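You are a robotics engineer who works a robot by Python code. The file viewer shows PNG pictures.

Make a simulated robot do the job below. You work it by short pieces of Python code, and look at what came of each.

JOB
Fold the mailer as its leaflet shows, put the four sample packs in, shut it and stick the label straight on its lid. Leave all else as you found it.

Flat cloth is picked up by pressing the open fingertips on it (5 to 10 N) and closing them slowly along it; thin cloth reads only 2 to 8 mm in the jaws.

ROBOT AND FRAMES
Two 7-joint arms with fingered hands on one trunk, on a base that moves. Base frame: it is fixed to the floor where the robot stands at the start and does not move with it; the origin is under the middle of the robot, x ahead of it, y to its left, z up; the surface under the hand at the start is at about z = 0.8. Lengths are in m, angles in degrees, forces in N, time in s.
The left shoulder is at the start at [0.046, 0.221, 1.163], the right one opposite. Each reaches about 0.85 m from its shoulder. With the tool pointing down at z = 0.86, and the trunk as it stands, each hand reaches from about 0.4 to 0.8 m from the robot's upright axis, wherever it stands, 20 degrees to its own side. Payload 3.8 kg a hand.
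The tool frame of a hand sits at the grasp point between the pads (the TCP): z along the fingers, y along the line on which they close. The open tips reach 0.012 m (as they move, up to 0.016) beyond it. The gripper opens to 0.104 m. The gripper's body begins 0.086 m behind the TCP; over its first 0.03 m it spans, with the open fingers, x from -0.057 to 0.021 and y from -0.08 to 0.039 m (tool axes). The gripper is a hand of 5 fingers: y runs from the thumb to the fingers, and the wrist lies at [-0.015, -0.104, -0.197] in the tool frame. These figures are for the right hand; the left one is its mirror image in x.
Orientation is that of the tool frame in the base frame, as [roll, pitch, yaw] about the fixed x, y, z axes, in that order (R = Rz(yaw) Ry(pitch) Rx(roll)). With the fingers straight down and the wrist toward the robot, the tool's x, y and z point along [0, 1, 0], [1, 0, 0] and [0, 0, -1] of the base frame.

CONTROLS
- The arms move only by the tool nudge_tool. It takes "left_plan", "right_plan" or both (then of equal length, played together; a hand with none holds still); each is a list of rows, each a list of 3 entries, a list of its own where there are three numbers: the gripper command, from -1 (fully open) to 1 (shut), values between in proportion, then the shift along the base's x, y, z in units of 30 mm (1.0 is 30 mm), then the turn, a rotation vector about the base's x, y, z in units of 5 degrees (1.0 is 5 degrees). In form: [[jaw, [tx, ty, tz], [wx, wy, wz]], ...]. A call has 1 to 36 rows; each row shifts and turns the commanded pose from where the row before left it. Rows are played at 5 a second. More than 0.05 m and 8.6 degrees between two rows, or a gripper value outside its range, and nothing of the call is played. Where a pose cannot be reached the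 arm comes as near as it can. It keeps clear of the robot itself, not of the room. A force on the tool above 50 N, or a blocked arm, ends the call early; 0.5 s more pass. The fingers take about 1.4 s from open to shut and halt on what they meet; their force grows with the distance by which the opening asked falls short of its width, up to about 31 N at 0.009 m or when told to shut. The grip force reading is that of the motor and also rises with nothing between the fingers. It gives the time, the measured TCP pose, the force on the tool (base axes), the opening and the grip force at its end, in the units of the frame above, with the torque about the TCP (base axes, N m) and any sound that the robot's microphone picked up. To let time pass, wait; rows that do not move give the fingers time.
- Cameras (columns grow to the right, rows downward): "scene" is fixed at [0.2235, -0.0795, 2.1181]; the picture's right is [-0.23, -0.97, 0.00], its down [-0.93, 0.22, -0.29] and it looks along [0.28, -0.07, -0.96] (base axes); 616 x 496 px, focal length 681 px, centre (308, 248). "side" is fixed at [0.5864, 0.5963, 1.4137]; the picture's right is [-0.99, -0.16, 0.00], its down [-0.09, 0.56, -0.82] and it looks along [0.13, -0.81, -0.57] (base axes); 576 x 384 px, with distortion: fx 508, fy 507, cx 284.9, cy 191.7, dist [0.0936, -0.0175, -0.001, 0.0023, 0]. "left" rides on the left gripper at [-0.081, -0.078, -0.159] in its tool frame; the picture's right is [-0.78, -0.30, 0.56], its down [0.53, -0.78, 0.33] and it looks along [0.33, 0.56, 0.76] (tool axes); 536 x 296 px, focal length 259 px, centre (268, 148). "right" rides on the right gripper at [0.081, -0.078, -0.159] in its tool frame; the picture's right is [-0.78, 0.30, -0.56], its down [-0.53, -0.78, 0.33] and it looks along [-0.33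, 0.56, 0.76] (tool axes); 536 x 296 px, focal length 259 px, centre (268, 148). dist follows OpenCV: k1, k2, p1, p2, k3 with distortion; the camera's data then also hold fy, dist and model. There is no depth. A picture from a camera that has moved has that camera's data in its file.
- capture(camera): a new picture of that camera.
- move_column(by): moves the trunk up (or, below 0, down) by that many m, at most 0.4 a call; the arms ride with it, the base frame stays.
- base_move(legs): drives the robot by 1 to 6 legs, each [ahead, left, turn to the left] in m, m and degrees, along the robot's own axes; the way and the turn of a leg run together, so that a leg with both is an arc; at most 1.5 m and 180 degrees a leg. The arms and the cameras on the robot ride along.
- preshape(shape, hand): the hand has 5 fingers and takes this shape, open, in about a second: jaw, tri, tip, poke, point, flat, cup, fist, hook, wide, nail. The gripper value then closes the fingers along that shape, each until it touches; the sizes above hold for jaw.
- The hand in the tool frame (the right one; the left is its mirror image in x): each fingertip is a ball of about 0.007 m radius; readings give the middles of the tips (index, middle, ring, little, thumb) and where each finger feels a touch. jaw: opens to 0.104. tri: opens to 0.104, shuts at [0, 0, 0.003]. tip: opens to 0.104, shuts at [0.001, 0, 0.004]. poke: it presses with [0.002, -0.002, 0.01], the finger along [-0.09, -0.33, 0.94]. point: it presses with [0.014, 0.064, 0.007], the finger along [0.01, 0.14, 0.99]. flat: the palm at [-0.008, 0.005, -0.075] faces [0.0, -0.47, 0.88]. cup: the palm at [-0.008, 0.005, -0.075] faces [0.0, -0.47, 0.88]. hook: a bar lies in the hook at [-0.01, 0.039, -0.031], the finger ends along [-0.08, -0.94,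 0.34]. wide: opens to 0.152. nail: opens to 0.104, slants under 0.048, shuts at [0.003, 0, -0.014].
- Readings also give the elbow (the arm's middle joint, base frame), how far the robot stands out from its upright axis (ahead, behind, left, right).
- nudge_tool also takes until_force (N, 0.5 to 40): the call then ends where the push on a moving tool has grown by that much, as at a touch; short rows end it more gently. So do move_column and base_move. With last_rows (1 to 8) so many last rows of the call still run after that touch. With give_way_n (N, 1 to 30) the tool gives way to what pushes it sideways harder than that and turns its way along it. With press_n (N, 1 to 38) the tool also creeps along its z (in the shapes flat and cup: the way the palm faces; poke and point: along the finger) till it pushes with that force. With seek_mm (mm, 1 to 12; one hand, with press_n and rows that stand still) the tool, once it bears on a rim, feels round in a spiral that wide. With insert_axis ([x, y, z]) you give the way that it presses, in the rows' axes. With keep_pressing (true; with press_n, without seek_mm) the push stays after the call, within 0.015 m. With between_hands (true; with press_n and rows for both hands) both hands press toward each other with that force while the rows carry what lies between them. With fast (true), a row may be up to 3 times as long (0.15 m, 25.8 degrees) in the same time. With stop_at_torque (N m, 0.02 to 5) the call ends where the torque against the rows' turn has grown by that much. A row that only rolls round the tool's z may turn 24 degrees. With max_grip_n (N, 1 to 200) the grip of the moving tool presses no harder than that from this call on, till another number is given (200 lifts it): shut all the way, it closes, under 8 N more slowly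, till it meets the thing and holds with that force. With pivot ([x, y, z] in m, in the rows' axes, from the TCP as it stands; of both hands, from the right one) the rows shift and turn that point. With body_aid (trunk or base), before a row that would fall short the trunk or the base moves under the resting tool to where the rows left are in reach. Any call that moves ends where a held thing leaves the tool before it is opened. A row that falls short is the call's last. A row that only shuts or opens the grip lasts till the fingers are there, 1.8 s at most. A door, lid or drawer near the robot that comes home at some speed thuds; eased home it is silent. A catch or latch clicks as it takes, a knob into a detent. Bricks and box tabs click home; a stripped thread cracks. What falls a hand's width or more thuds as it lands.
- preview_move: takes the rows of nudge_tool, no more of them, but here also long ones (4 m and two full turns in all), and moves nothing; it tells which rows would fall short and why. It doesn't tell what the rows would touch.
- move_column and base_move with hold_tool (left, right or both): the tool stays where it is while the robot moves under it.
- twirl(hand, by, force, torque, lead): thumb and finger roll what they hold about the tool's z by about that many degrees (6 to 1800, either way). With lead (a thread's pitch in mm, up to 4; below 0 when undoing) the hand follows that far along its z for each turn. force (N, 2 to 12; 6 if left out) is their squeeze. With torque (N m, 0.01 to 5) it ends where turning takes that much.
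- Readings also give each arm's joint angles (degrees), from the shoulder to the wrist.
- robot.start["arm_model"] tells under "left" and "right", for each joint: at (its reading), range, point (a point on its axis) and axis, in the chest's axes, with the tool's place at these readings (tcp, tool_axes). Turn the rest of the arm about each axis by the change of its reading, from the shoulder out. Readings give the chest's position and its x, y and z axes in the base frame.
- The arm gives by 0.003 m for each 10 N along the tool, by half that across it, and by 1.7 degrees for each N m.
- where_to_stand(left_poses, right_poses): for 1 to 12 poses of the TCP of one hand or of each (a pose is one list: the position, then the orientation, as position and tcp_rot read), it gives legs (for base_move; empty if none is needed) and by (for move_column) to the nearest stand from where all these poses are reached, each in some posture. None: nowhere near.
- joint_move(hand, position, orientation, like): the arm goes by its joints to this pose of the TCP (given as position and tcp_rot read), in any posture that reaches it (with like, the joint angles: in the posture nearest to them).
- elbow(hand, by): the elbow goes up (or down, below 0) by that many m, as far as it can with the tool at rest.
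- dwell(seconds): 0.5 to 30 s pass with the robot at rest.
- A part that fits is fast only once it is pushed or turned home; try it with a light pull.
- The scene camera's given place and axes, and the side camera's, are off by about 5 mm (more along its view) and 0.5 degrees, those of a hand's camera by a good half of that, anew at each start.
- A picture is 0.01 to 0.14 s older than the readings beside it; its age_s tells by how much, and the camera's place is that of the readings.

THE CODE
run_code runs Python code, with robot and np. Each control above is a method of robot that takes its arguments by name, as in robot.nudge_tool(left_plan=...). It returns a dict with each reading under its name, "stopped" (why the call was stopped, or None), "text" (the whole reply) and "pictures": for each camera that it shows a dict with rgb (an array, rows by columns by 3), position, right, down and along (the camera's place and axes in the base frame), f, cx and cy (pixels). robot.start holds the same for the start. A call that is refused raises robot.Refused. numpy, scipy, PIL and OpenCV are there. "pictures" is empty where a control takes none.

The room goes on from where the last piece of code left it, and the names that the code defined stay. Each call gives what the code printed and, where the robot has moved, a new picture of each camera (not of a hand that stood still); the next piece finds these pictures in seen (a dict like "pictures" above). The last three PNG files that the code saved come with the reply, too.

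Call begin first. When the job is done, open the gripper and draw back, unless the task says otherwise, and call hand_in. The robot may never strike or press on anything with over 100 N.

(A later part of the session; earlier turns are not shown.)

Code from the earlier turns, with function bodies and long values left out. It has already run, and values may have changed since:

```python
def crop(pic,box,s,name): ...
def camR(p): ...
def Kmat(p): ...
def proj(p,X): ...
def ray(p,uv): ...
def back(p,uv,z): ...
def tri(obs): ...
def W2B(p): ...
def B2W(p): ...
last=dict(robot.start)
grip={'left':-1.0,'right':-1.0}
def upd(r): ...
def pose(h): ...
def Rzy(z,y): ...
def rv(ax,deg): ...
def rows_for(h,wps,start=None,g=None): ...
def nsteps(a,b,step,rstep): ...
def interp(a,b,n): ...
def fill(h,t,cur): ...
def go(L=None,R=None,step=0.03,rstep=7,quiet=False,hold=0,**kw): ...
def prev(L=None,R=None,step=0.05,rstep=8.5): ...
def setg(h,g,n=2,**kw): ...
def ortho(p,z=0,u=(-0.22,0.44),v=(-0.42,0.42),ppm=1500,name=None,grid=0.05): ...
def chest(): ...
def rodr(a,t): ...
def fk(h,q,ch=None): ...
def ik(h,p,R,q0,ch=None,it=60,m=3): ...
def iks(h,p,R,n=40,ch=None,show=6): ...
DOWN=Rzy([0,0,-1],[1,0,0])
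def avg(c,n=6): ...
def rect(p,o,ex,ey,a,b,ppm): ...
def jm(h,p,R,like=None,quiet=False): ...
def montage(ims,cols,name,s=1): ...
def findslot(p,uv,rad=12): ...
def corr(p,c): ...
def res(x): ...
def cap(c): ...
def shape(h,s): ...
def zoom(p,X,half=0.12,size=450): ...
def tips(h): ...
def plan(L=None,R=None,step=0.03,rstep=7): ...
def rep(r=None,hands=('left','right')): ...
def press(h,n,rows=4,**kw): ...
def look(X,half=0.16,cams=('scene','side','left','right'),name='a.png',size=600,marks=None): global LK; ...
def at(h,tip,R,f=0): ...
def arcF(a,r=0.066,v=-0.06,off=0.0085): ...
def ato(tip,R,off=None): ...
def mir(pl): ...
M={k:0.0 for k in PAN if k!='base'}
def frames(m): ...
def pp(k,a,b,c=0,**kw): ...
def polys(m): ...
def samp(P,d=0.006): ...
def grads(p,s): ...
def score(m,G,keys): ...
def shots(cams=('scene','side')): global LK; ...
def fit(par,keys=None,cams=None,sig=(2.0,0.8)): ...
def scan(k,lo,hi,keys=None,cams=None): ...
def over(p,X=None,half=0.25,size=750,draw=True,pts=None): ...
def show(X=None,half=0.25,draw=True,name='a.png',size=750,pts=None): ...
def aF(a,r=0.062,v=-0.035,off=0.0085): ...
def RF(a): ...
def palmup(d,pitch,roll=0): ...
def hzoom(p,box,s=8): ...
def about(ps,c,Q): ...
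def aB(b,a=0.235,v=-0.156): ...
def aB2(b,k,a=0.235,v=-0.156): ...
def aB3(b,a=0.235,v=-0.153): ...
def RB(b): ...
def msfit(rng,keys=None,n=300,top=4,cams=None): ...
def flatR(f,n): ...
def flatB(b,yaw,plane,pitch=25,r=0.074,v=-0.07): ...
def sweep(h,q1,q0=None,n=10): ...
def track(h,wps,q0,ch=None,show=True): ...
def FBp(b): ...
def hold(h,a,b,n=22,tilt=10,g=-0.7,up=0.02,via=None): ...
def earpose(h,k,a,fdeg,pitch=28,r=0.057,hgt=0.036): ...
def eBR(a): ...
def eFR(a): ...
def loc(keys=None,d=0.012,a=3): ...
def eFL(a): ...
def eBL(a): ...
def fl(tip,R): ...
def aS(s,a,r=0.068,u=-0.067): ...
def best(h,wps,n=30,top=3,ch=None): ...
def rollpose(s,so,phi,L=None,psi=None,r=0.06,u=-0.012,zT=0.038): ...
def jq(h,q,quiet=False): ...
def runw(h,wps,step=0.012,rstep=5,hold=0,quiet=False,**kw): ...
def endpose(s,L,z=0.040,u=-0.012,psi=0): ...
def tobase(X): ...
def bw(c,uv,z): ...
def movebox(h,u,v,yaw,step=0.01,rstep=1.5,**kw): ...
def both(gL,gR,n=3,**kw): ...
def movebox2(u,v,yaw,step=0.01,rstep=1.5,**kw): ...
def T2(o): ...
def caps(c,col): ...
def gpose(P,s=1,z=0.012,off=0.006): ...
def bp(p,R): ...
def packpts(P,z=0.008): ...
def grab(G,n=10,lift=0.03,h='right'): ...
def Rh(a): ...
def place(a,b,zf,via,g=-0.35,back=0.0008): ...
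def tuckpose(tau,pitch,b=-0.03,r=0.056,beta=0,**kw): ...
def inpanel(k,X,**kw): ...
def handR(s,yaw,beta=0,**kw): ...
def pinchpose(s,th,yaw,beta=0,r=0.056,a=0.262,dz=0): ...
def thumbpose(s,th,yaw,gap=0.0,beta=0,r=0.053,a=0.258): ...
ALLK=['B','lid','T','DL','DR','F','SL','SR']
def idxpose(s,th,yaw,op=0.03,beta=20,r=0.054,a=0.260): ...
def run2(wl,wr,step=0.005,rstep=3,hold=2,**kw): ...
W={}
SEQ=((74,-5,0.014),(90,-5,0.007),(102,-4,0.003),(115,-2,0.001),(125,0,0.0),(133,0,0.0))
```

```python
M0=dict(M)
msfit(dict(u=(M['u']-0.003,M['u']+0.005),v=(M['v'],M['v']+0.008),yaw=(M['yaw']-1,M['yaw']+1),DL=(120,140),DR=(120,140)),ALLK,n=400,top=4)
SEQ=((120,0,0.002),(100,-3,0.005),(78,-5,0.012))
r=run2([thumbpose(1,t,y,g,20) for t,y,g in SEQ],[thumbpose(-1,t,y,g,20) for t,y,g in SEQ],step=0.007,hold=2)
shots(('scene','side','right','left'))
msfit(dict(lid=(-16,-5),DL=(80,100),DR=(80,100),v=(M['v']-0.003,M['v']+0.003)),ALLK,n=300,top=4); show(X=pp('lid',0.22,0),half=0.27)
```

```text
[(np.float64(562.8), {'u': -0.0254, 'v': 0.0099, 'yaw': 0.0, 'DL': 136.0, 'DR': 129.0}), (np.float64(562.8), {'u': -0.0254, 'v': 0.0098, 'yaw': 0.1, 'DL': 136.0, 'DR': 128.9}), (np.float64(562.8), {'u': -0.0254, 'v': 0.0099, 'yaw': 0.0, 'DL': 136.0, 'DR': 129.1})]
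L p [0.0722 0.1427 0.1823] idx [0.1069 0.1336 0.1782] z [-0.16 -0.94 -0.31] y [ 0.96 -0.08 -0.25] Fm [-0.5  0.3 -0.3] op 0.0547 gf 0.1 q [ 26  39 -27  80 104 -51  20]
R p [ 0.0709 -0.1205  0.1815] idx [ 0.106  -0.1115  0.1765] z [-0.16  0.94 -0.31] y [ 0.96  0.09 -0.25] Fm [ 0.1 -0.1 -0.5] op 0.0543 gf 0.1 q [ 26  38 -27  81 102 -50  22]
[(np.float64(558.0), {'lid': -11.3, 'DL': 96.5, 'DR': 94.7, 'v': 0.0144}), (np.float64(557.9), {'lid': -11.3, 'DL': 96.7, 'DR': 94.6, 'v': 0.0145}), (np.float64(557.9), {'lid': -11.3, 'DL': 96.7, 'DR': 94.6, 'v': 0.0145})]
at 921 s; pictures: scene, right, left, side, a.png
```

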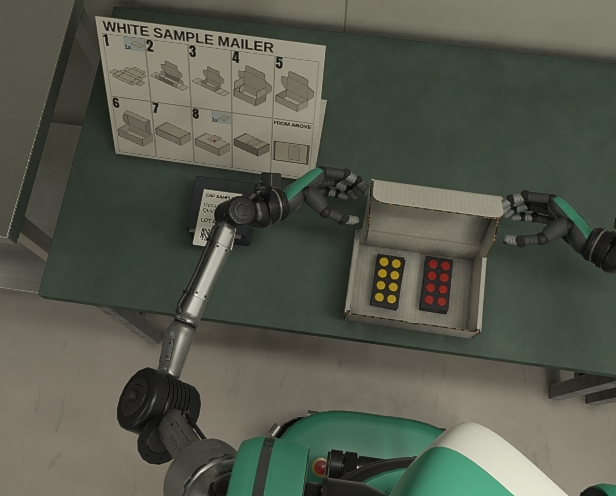

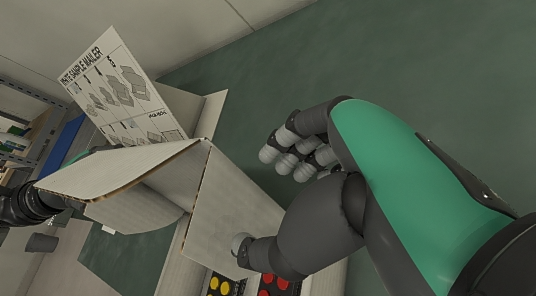

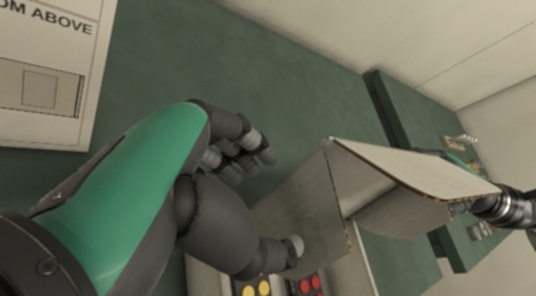

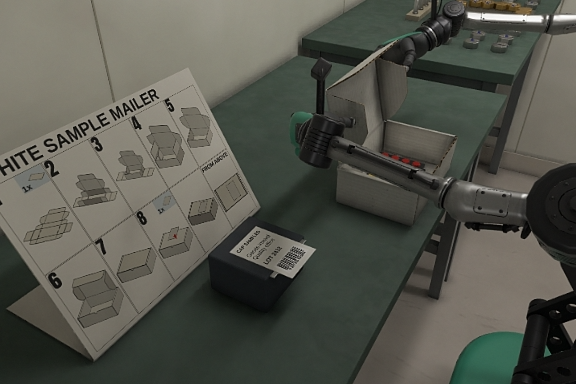

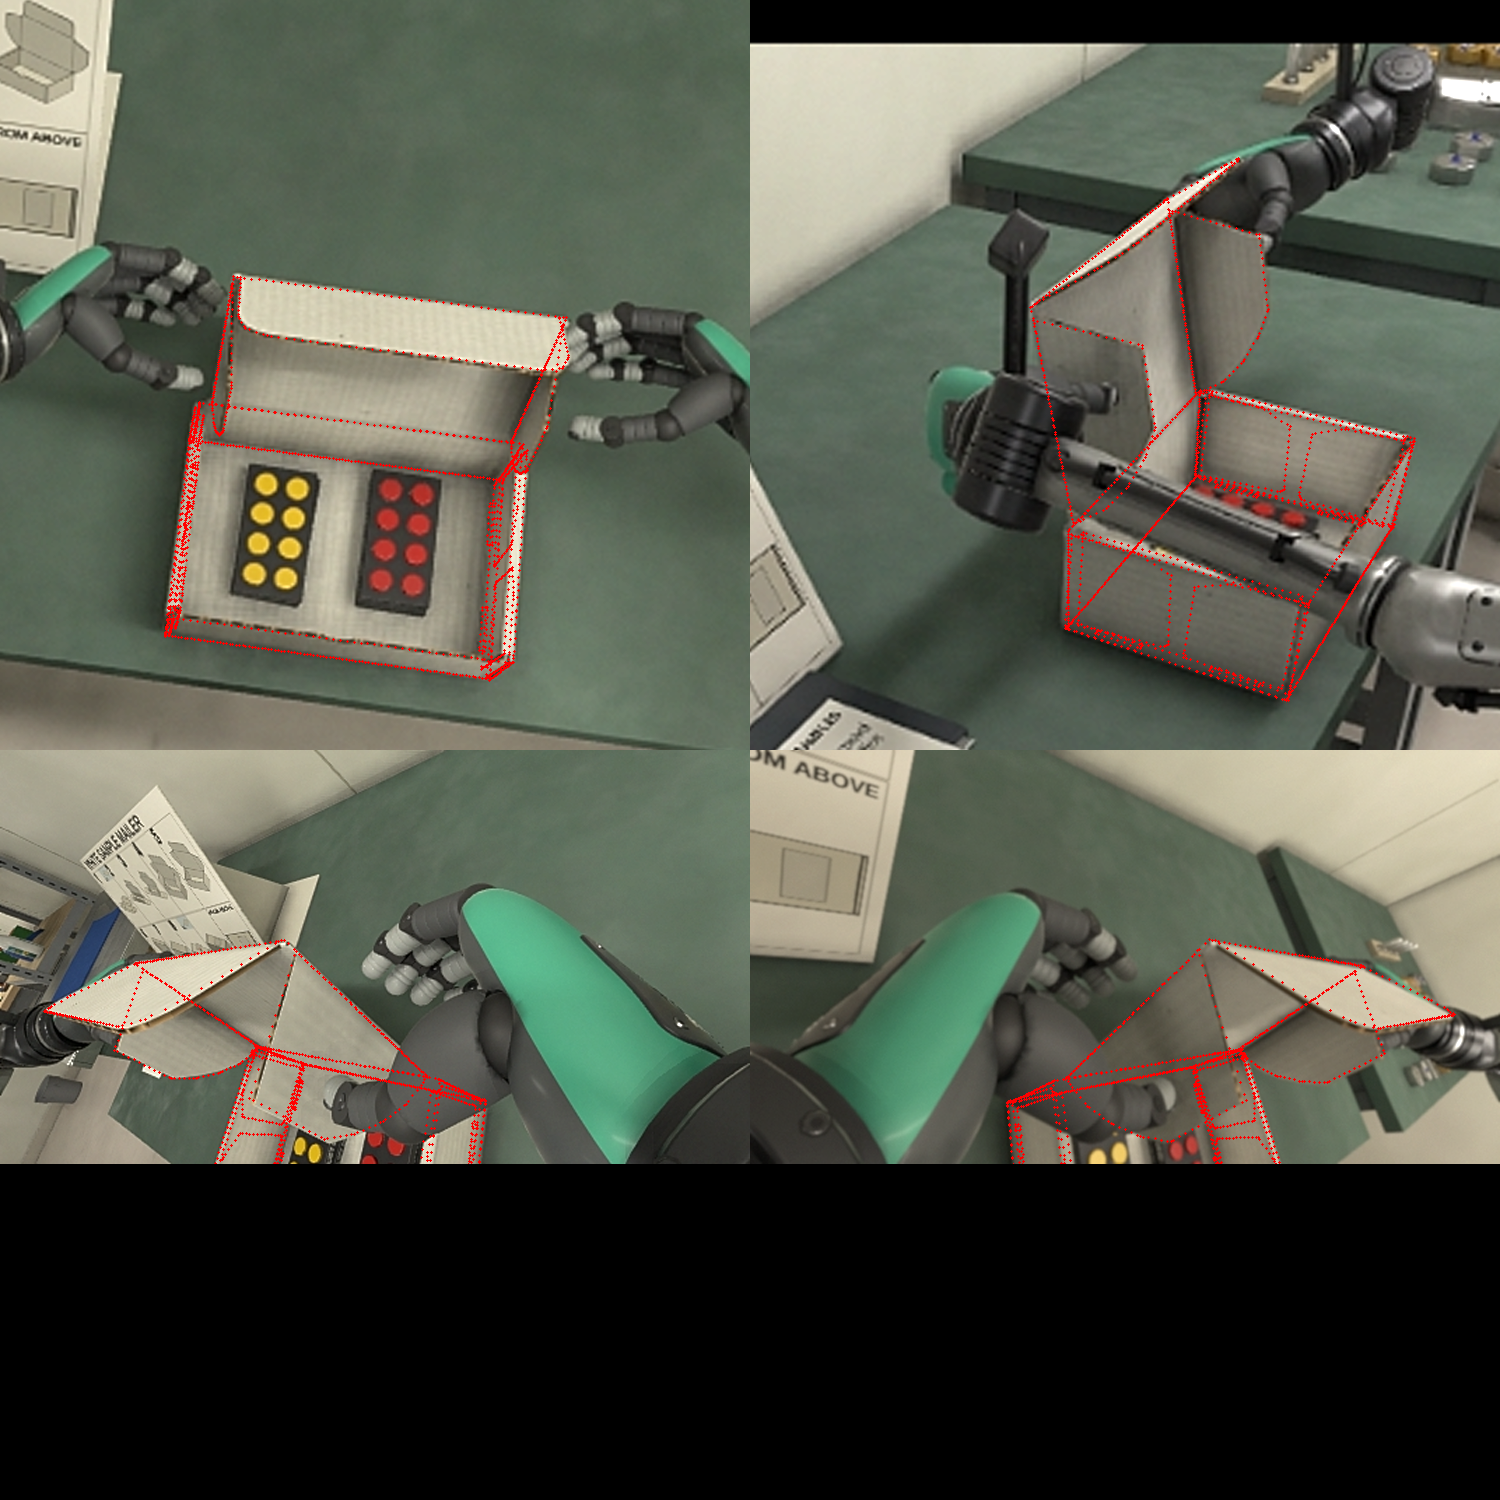

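```python
pl,Rl=pose('left'); pr,Rr=pose('right')
go(L=pl-Rl[:,2]*0.07+[-0.02,0,0],R=pr-Rr[:,2]*0.07,quiet=True)
def closepose(lam,psi,df,tau=None,dt=0.05,L=0.118,B=89,b=-0.02,beta=0,gap=0.0):
    kw=dict(B=B,lid=180-B-lam); Z=rv([0,0,1],M['yaw'])
    F=pp('lid',0.3125-df,b,-0.0085-gap,**kw)
    if tau is not None:
        T=pp('T',0.3125+dt,b,-0.0085,T=tau,**kw); d=(F-T)@Z; L=np.hypot(d[0],d[2]); psi=np.degrees(np.arctan2(d[2],d[0]))
    R=Z@rv([0,1,0],-psi)@rv([1,0,0],beta)@DOWN
    return (F-R@np.array([0,L/2,0.0035]),R,float(np.clip(1-2*(L-0.015)/0.104,-1,1))),round(L,3),round(psi,1)
def jawinfo(w,lam,tau,B=89):
    kw=dict(B=B,lid=180-B-lam); f=lambda X:np.round((X-w[0])@w[1],3)[1:].tolist()
    return 'fold',f(pp('lid',0.3125,0,0,**kw)),'tip',f(pp('T',0.385,0,0,T=tau,**kw))
CW=[]
for a,tau in (((105,0,0.02),67),((85,0,0.026),67),((65,0,0.034),67),((48,0,0.042),67),((42,0,0.045,67),67),((40,0,0.046,85),85),((38,0,0.047,104),104),((26,0,0.047,104),104),((20,0,0.047,102,0.045),102),((10,20,0.04),95),((0,10,0.035),90)):
    w,L,psi=closepose(*a); CW.append(w[:2]); print(a,np.round(w[0],3),L,psi,jawinfo(w,a[0],tau))
for beta in (0,15,30):
    ww=[(p,R@rv([0,1,0],beta)) for p,R in CW]; print(beta,ww[0][1][:,2].round(2)); best('right',[ww[i] for i in (0,2,4,6,8,10)],n=12,top=2)
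```

```text
(105, 0, 0.02) [ 0.039 -0.006  0.213] 0.118 0 ('fold', [0.056, -0.018], 'tip', [-0.001, -0.063])
(85, 0, 0.026) [-0.007 -0.006  0.214] 0.118 0 ('fold', [0.048, -0.022], 'tip', [-0.021, -0.044])
(65, 0, 0.034) [-0.048 -0.006  0.198] 0.118 0 ('fold', [0.037, -0.024], 'tip', [-0.036, -0.021])
(48, 0, 0.042) [-0.074 -0.006  0.175] 0.118 0 ('fold', [0.025, -0.022], 'tip', [-0.044, 0.002])
(42, 0, 0.045, 67) [-0.065 -0.006  0.17 ] 0.089 -6.7 ('fold', [0.003, -0.016], 'tip', [-0.059, 0.023])
(40, 0, 0.046, 85) [-0.065 -0.006  0.158] 0.082 4.4 ('fold', [0.002, -0.023], 'tip', [-0.053, 0.025])
(38, 0, 0.047, 104) [-0.061 -0.006  0.148] 0.073 15.9 ('fold', [0.002, -0.029], 'tip', [-0.044, 0.026])
(26, 0, 0.047, 104) [-0.073 -0.006  0.122] 0.073 27.9 ('fold', [0.002, -0.029], 'tip', [-0.044, 0.026])
(20, 0, 0.047, 102, 0.045) [-0.077 -0.006  0.111] 0.071 29.7 ('fold', [-0.001, -0.027], 'tip', [-0.046, 0.03])
(10, 20, 0.04) [-0.114 -0.006  0.093] 0.118 20 ('fold', [0.02, -0.009], 'tip', [-0.011, 0.057])
(0, 10, 0.035) [-0.124 -0.006  0.083] 0.118 10 ('fold', [0.023, 0.006], 'tip', [0.01, 0.077])
0 [ 0.  0. -1.]
  m 17 [ 52  21 -59 103  22 -92  59] -> [ 34  32 -84 122 -12 -89  85] elbow z 0.27
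  m 3 [ 20 -20 -20 103 -24 -91  14] -> [-16   6 -41 122 -37 -69  41] elbow z 0.19
15 [ 0.    0.26 -0.97]
  m 17 [ 40  23 -46 107  24 -82  57] -> [ 10  37 -61 126 -16 -67  78] elbow z 0.24
  m 4 [ 17 -19 -13 107 -10 -87  15] -> [-20  11 -33 126 -20 -56  42] elbow z 0.19
30 [ 0.    0.5  -0.87]
  m 17 [ 26  19 -31 110  27 -73  50] -> [-13  31 -37 126  -7 -43  63] elbow z 0.22
  m 10 [ 15 -13  -9 110   8 -82  20] -> [-26  10 -23 126   3 -42  31] elbow z 0.19
at 922 s; pictures: scene, right, left, side
```

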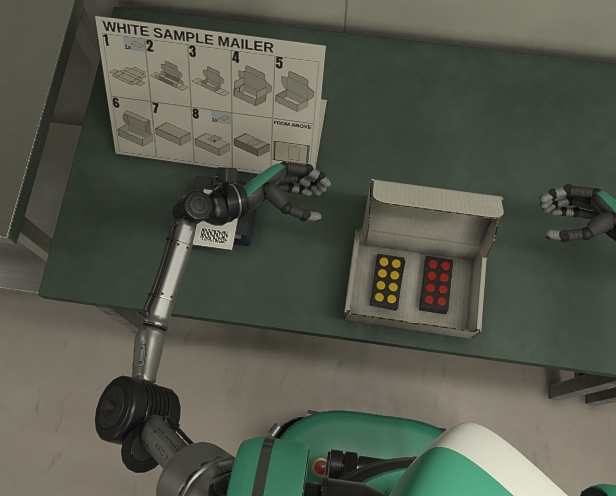

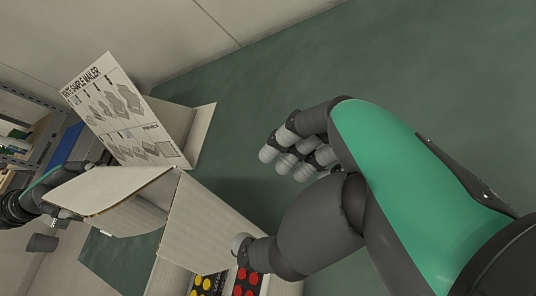

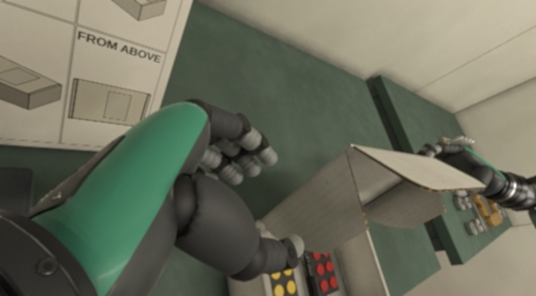

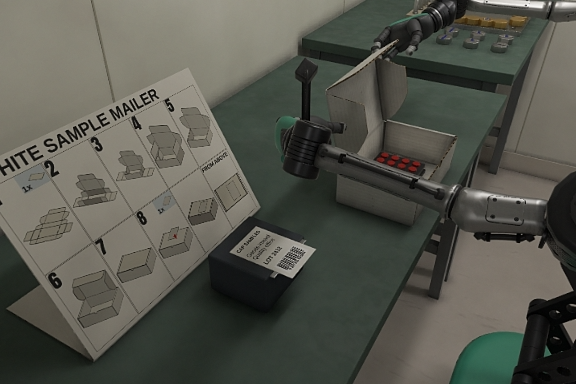

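```python
S0=closepose(105,-4,0.014,gap=0.008)[0]
via=[(np.array([0.04,-0.22,0.31]),rv([1,0,0],45)@DOWN),(np.array([0.04,-0.10,0.32]),rv([1,0,0],15)@DOWN),(S0[0]+[0.004,0,0.075],S0[1])]
q=track('right',via+[S0[:2]]+CW,last['right_joint angles'])
# left camera pose: look at the front wall from the left
RL=Rzy(np.array([0.25,-0.85,-0.45]),np.array([0.9,0.4,-0.2])); pL=np.array([-0.05,0.27,0.14])
q=track('left',[(np.array([0.0,0.25,0.19]),RL),(pL,RL)],last['left_joint angles'])
grip['right']=-1.0
go(R=via,L=[(np.array([0.0,0.25,0.19]),RL),(pL,RL)],step=0.025,hold=1)
shots(('scene','side','right','left')); show(X=pp('lid',0.22,0),half=0.27,pts=[S0[0]+S0[1]@np.array(f) for f in last['right_fingertips']])
```

```text
[ 24  66 -18 108  90 -50  35] err 0.0000 el [-0.37 -0.48  0.38]
[ 56  44 -46 115  49 -84  59] err 0.0000 el [-0.25 -0.4   0.37]
[ 70  22 -63  98  41 -96  62] err 0.0000 el [-0.18 -0.3   0.4 ]
[ 67  24 -71  98  38 -87  66] err 0.0000 el [-0.19 -0.31  0.38]
[ 65  26 -73 103  33 -86  70] err 0.0000 el [-0.19 -0.32  0.37]
[ 63  29 -74 113  31 -91  75] err 0.0000 el [-0.2  -0.33  0.37]
[ 62  31 -79 120  29 -93  81] err 0.0000 el [-0.21 -0.34  0.36]
[ 61  32 -84 123  26 -93  86] err 0.0000 el [-0.21 -0.35  0.36]
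[ 63  31 -82 117  35 -91  82] err 0.0000 el [-0.21 -0.34  0.36]
[ 63  32 -89 122  20 -90  90] err 0.0000 el [-0.21 -0.35  0.36]
[ 61  32 -97 123   3 -90  96] err 0.0000 el [-0.22 -0.35  0.35]
[  56   30 -105  120  -17  -93  103] err 0.0000 el [-0.23 -0.34  0.33]
[  54   30 -107  119  -22  -94  104] err 0.0000 el [-0.24 -0.34  0.32]
[  51   31 -104  122  -14  -94  102] err 0.0000 el [-0.25 -0.34  0.31]
[ 51  32 -99 122  -3 -91  98] err 0.0000 el [-0.25 -0.35  0.31]
worst margin 19.1
[-11  73 -13 113  81 -14  64] err 0.0002 el [-0.44  0.5   0.39]
[-32  67   1 113 104 -12  32] err 0.0003 el [-0.49  0.49  0.37]
worst margin 30.5
L p [-0.0496  0.2708  0.1394] idx [-0.0143  0.2781  0.1357] z [ 0.25 -0.85 -0.46] y [ 0.9   0.38 -0.21] F [-0.2  0.6  0.8] op 0.0548 gf 0.1 q [-32  68   1 113 104 -11  32]
R p [ 0.0508 -0.0035  0.2939] idx [0.1084 0.0025 0.2866] z [-0.07 -0.   -1.  ] y [ 1.    0.   -0.07] F [-0.9 -0.4 -0.4] op 0.0965 gf 0.0 q [ 68  20 -61  98  38 -97  60]
at 926 s; pictures: scene, right, left, side, a.png
```

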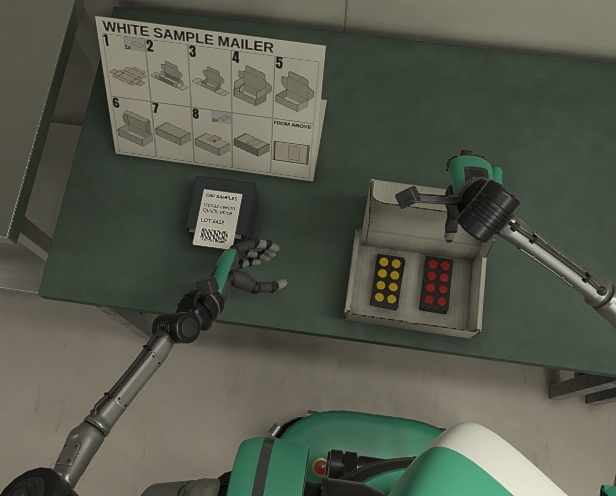

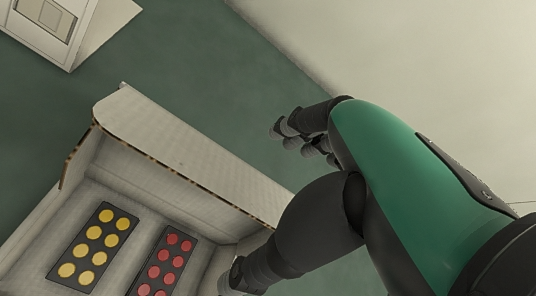

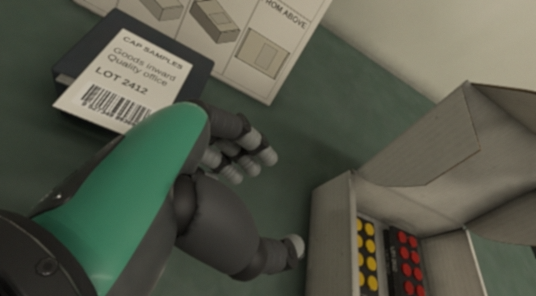

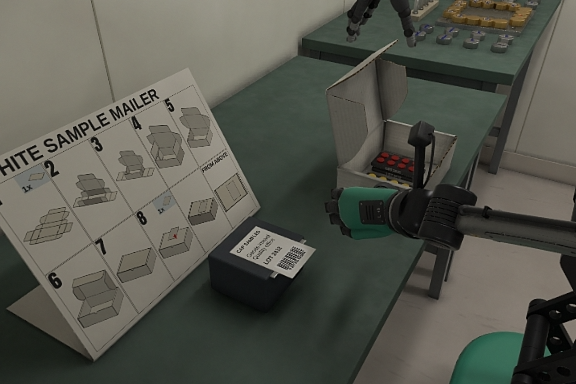

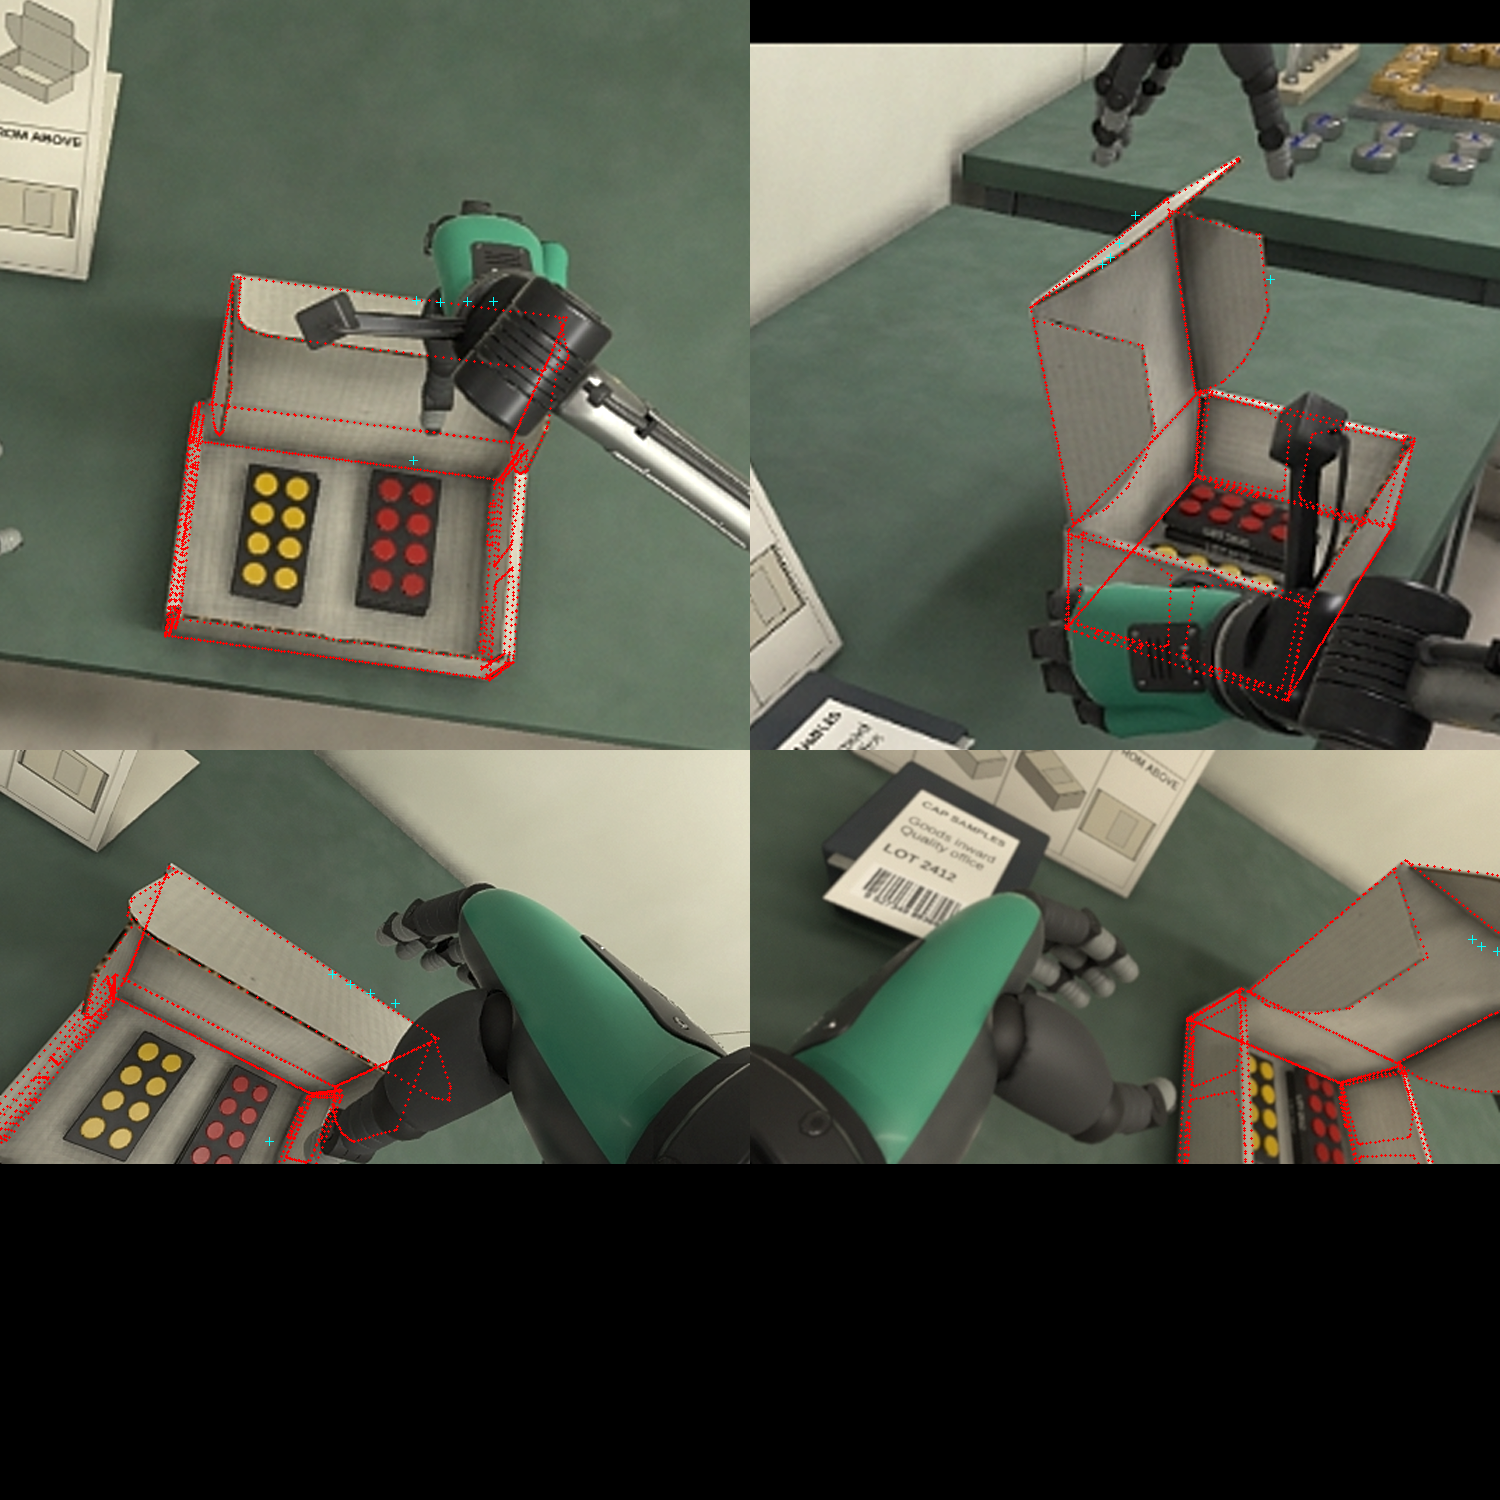

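```python
pl,Rl=pose('left'); go(L=pl+[-0.13,-0.03,-0.02],quiet=True)
r=runw('right',[S0],step=0.012,until_force=3,quiet=True)
wp=[closepose(*a)[0] for a in ((100,-3,0.016),(90,0,0.021),(80,0,0.026),(70,0,0.031),(60,0,0.036),(50,0,0.041))]
r=runw('right',wp,step=0.008,until_force=6,hold=3)
shots(('scene','side','right','left')); M.update(B=89,lid=41)
msfit(dict(lid=(35,48),B=(85,92),u=(M['u']-0.012,M['u']+0.003),pitch=(-4,1)),ALLK,n=400,top=4); show(X=pp('lid',0.22,0),half=0.25)
```

```text
STOPPED: stopped in row 18 (right hand): the force on the tool changed by as much as was asked; the commanded pose now lies on the row's line, as far along as the tool got
  > right_touch: [[0.0049, 0.0486, 0.0061], -, -, -, [0.0019, -0.0414, -0.0333]]
R p [-0.0589 -0.0046  0.1914] idx [-0.0056  0.0002  0.188 ] z [ 0.01  0.01 -1.  ] y [ 1.   -0.    0.01] F [ 1.8 -0.4  2.6] op 0.0946 gf 0.0 q [ 52  30 -72 122  21 -96  76]
[(np.float64(386.1), {'lid': 52.2, 'B': 90.4, 'u': -0.0391, 'pitch': -0.1}), (np.float64(385.7), {'lid': 35.9, 'B': 89.6, 'u': -0.0393, 'pitch': 0.6}), (np.float64(385.7), {'lid': 35.8, 'B': 89.6, 'u': -0.0393, 'pitch': 0.6})]
at 939 s; pictures: scene, right, left, side, a.png
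```

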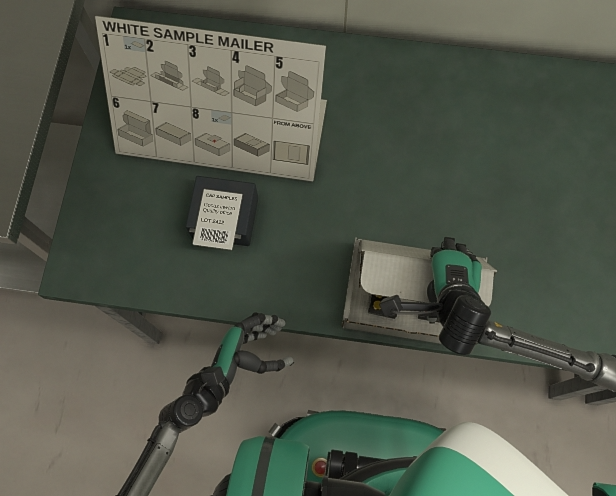

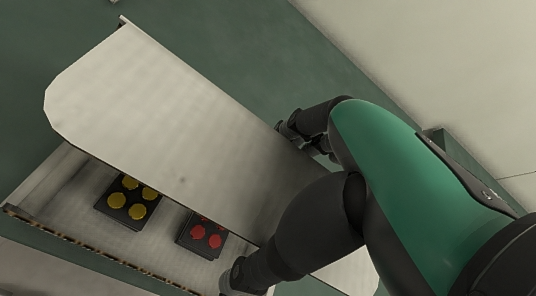

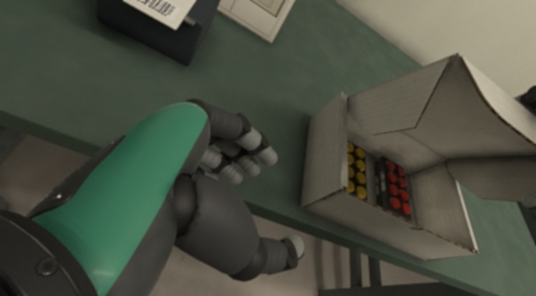

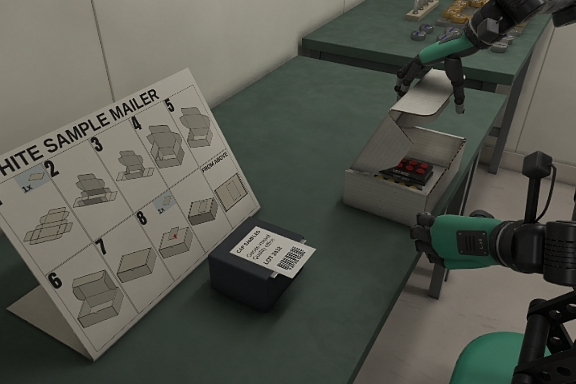

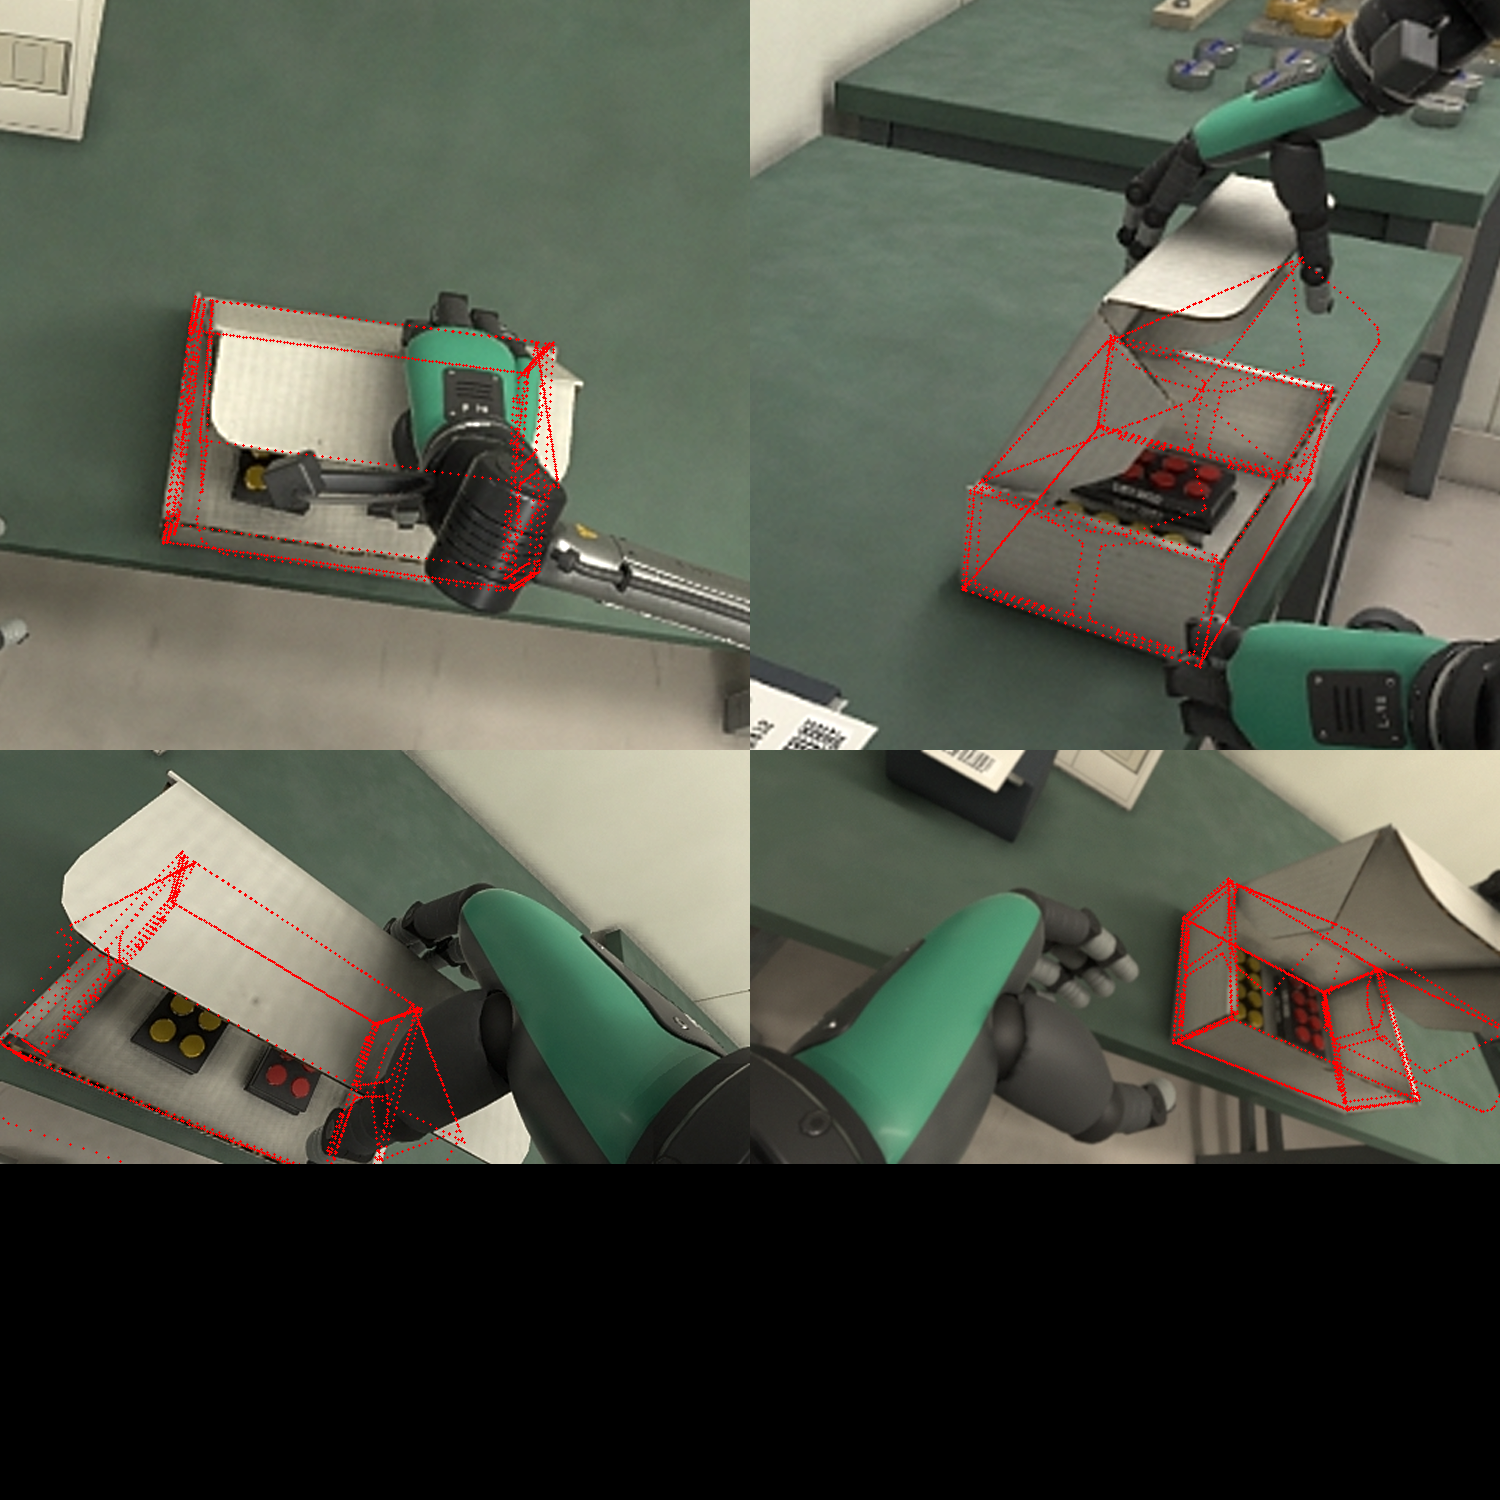

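```python
M.update(pitch=0,u=-0.039,B=90)
msfit(dict(lid=(15,38),T=(60,80),u=(-0.043,-0.036)),ALLK,n=400,top=4); fit(['u','v','yaw','B','lid','T','F'],ALLK); show(X=pp('lid',0.22,0),half=0.25)
print('lam',180-M['B']-M['lid'],[inpanel('lid',t).tolist() for t in tips('right')],jawinfo(pose('right'),180-M['B']-M['lid'],M['T'],M['B']))
```

```text
[(np.float64(484.2), {'lid': 24.9, 'T': 63.8, 'u': -0.0392}), (np.float64(484.1), {'lid': 24.9, 'T': 63.8, 'u': -0.0392}), (np.float64(484.1), {'lid': 24.8, 'T': 63.9, 'u': -0.0393})]
{'u': -0.039, 'v': 0.0151, 'yaw': -1.5, 'B': 91.2, 'lid': 23.7, 'T': 63.9, 'F': 88.0}
lam 65.12703646645161 [[0.272, -0.014, -0.006], [0.271, -0.029, -0.01], [0.273, -0.047, -0.013], [0.292, -0.062, -0.019], [0.319, -0.022, 0.095]] ('fold', [0.032, -0.03], 'tip', [-0.04, -0.033])
at 939 s; pictures: a.png
```

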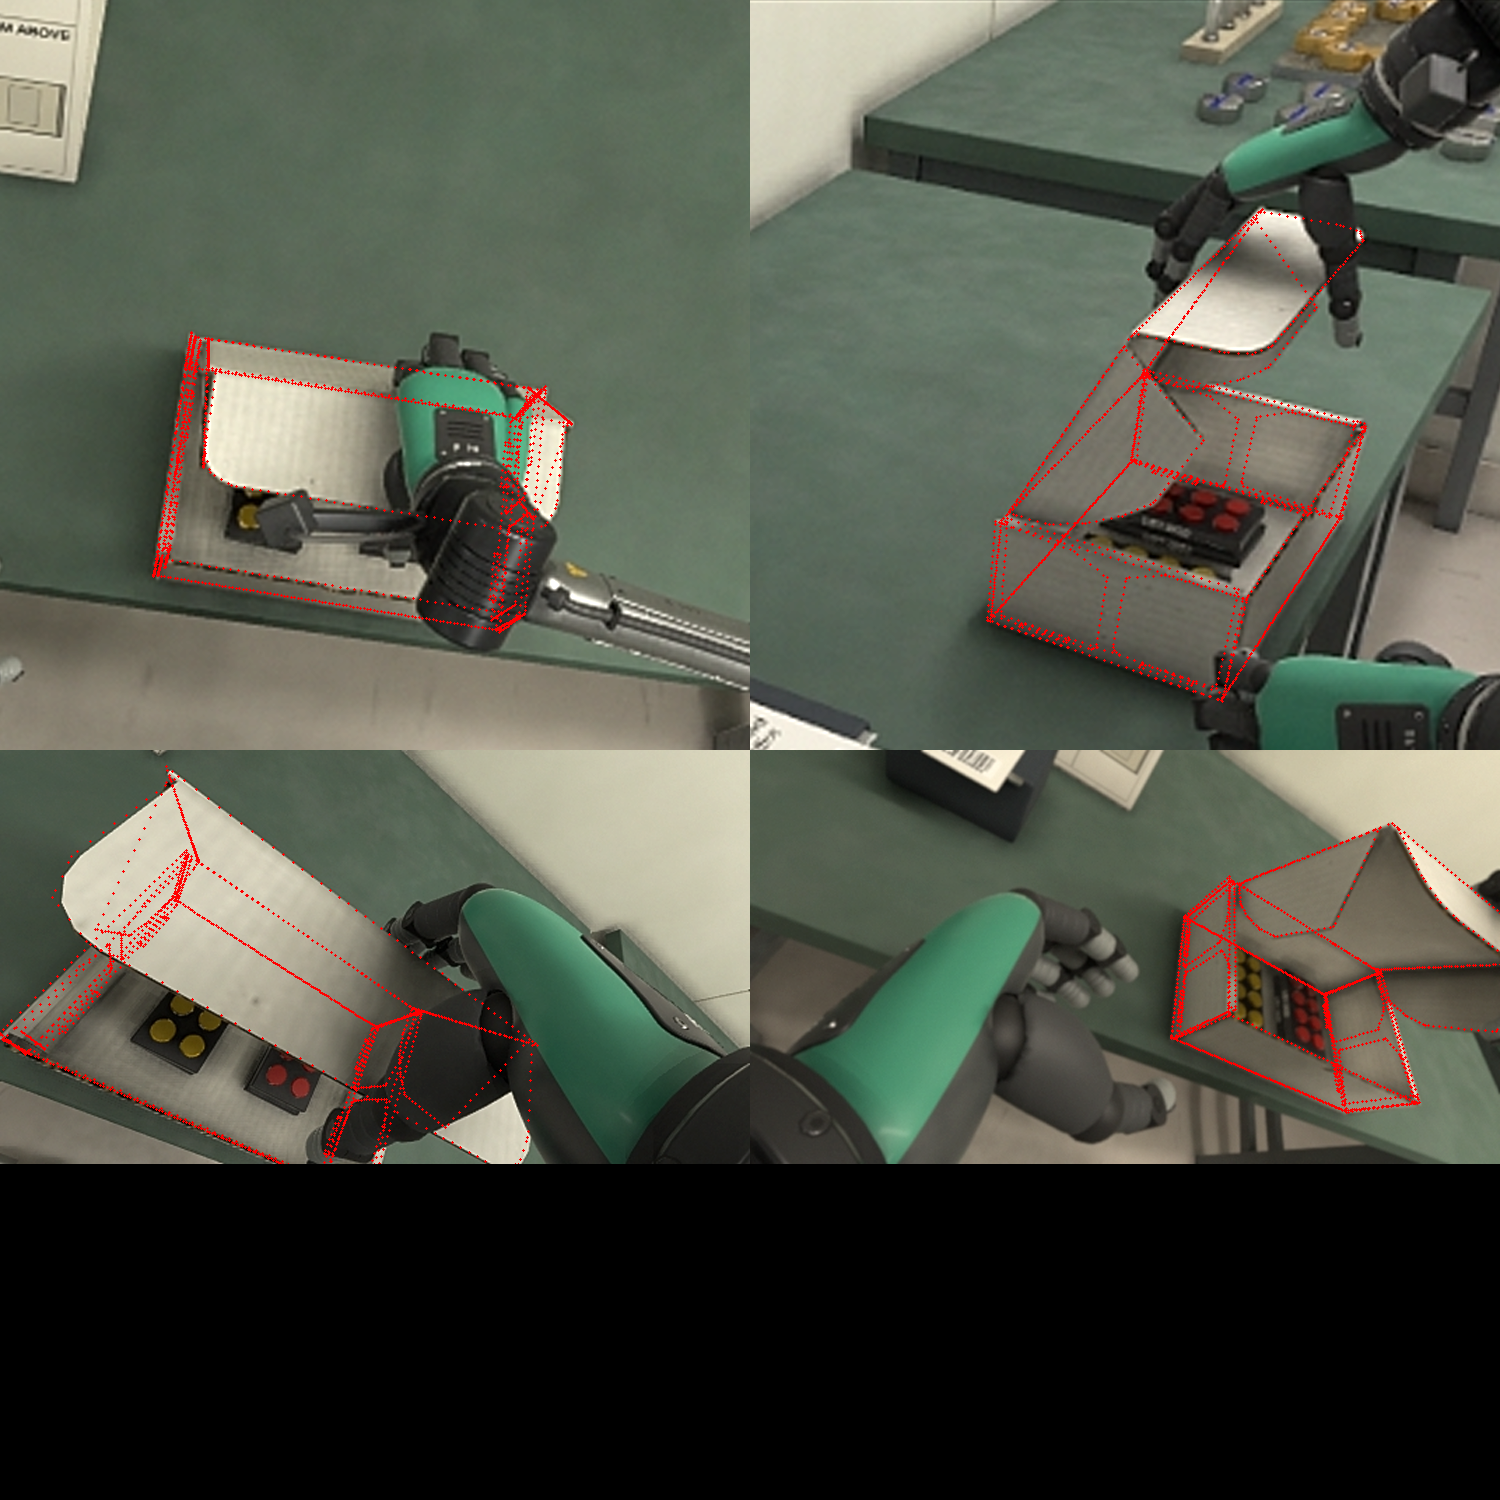

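```python
grip['right']=-1.0
wp=[closepose(65,ps,0.040,B=91)[0] for ps in (-8,-16,-24)]
track('right',[w[:2] for w in wp],last['right_joint angles'])
r=runw('right',wp,step=0.008,rstep=4,until_force=6,hold=1)
if not r['stopped']:
    wp=[closepose(l,ps,df,B=91)[0] for l,ps,df in ((58,-21,0.042),(50,-15,0.044),(42,-8,0.046))]
    r=runw('right',wp,step=0.006,rstep=4,until_force=6,hold=3)
shots(('scene','side','right','left'))
msfit(dict(lid=(38,52),T=(60,72),u=(M['u']-0.01,M['u']+0.005)),ALLK,n=400,top=4); fit(['u','v','yaw','B','lid','T','F'],ALLK); show(X=pp('lid',0.22,0),half=0.25)
print('lam',180-M['B']-M['lid'],[inpanel('lid',t).tolist() for t in tips('right')],jawinfo(pose('right'),180-M['B']-M['lid'],M['T'],M['B']))
```

```text
[  55   28  -69  117   33 -100   75] err 0.0000 el [-0.22 -0.33  0.34]
[  58   26  -67  112   43 -101   72] err 0.0001 el [-0.21 -0.32  0.35]
[  61   24  -65  105   52 -102   70] err 0.0001 el [-0.2  -0.31  0.36]
worst margin 12.6
  > right_touch: [[0.0049, 0.0543, 0.0052], [-0.0113, 0.0549, 0.0081], -, -, [0.0026, -0.0451, -0.0317]]
R p [-0.0544 -0.0045  0.2164] idx [-0.0029 -0.0007  0.19  ] z [-0.4   0.01 -0.92] y [ 0.92 -0.02 -0.4 ] F [ 1.4 -0.5  4.1] op 0.0912 gf 0.0 q [  57   22  -61  105   48 -105   67]
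STOPPED: stopped in row 5 (right hand): the force on the tool changed by as much as was asked; the commanded pose now lies on the row's line, as far along as the tool got
  > right_touch: [[0.0058, 0.0526, 0.0064], [-0.0105, 0.0531, 0.0081], -, -, [0.002, -0.0452, -0.0308]]
R p [-0.0676 -0.0055  0.2116] idx [-0.0168 -0.0011  0.191 ] z [-0.33  0.01 -0.94] y [ 0.94 -0.03 -0.33] F [1.9 0.1 6. ] op 0.0922 gf 0.0 q [  56   25  -63  111   44 -104   71]
[(np.float64(330.3), {'lid': 40.5, 'T': 69.9, 'u': -0.0415}), (np.float64(330.0), {'lid': 40.5, 'T': 71.2, 'u': -0.0414}), (np.float64(329.9), {'lid': 38.9, 'T': 63.5, 'u': -0.0415})]
{'u': -0.0413, 'v': 0.0131, 'yaw': -3.5, 'B': 93.5, 'lid': 35.2, 'T': 79.8, 'F': 87.0}
lam 51.341252149980676 [[0.274, -0.013, -0.031], [0.27, -0.029, -0.032], [0.271, -0.047, -0.036], [0.283, -0.061, -0.051], [0.37, -0.022, 0.028]] ('fold', [0.006, 0.008], 'tip', [-0.043, 0.061])
at 943 s; pictures: scene, right, side, a.png
```

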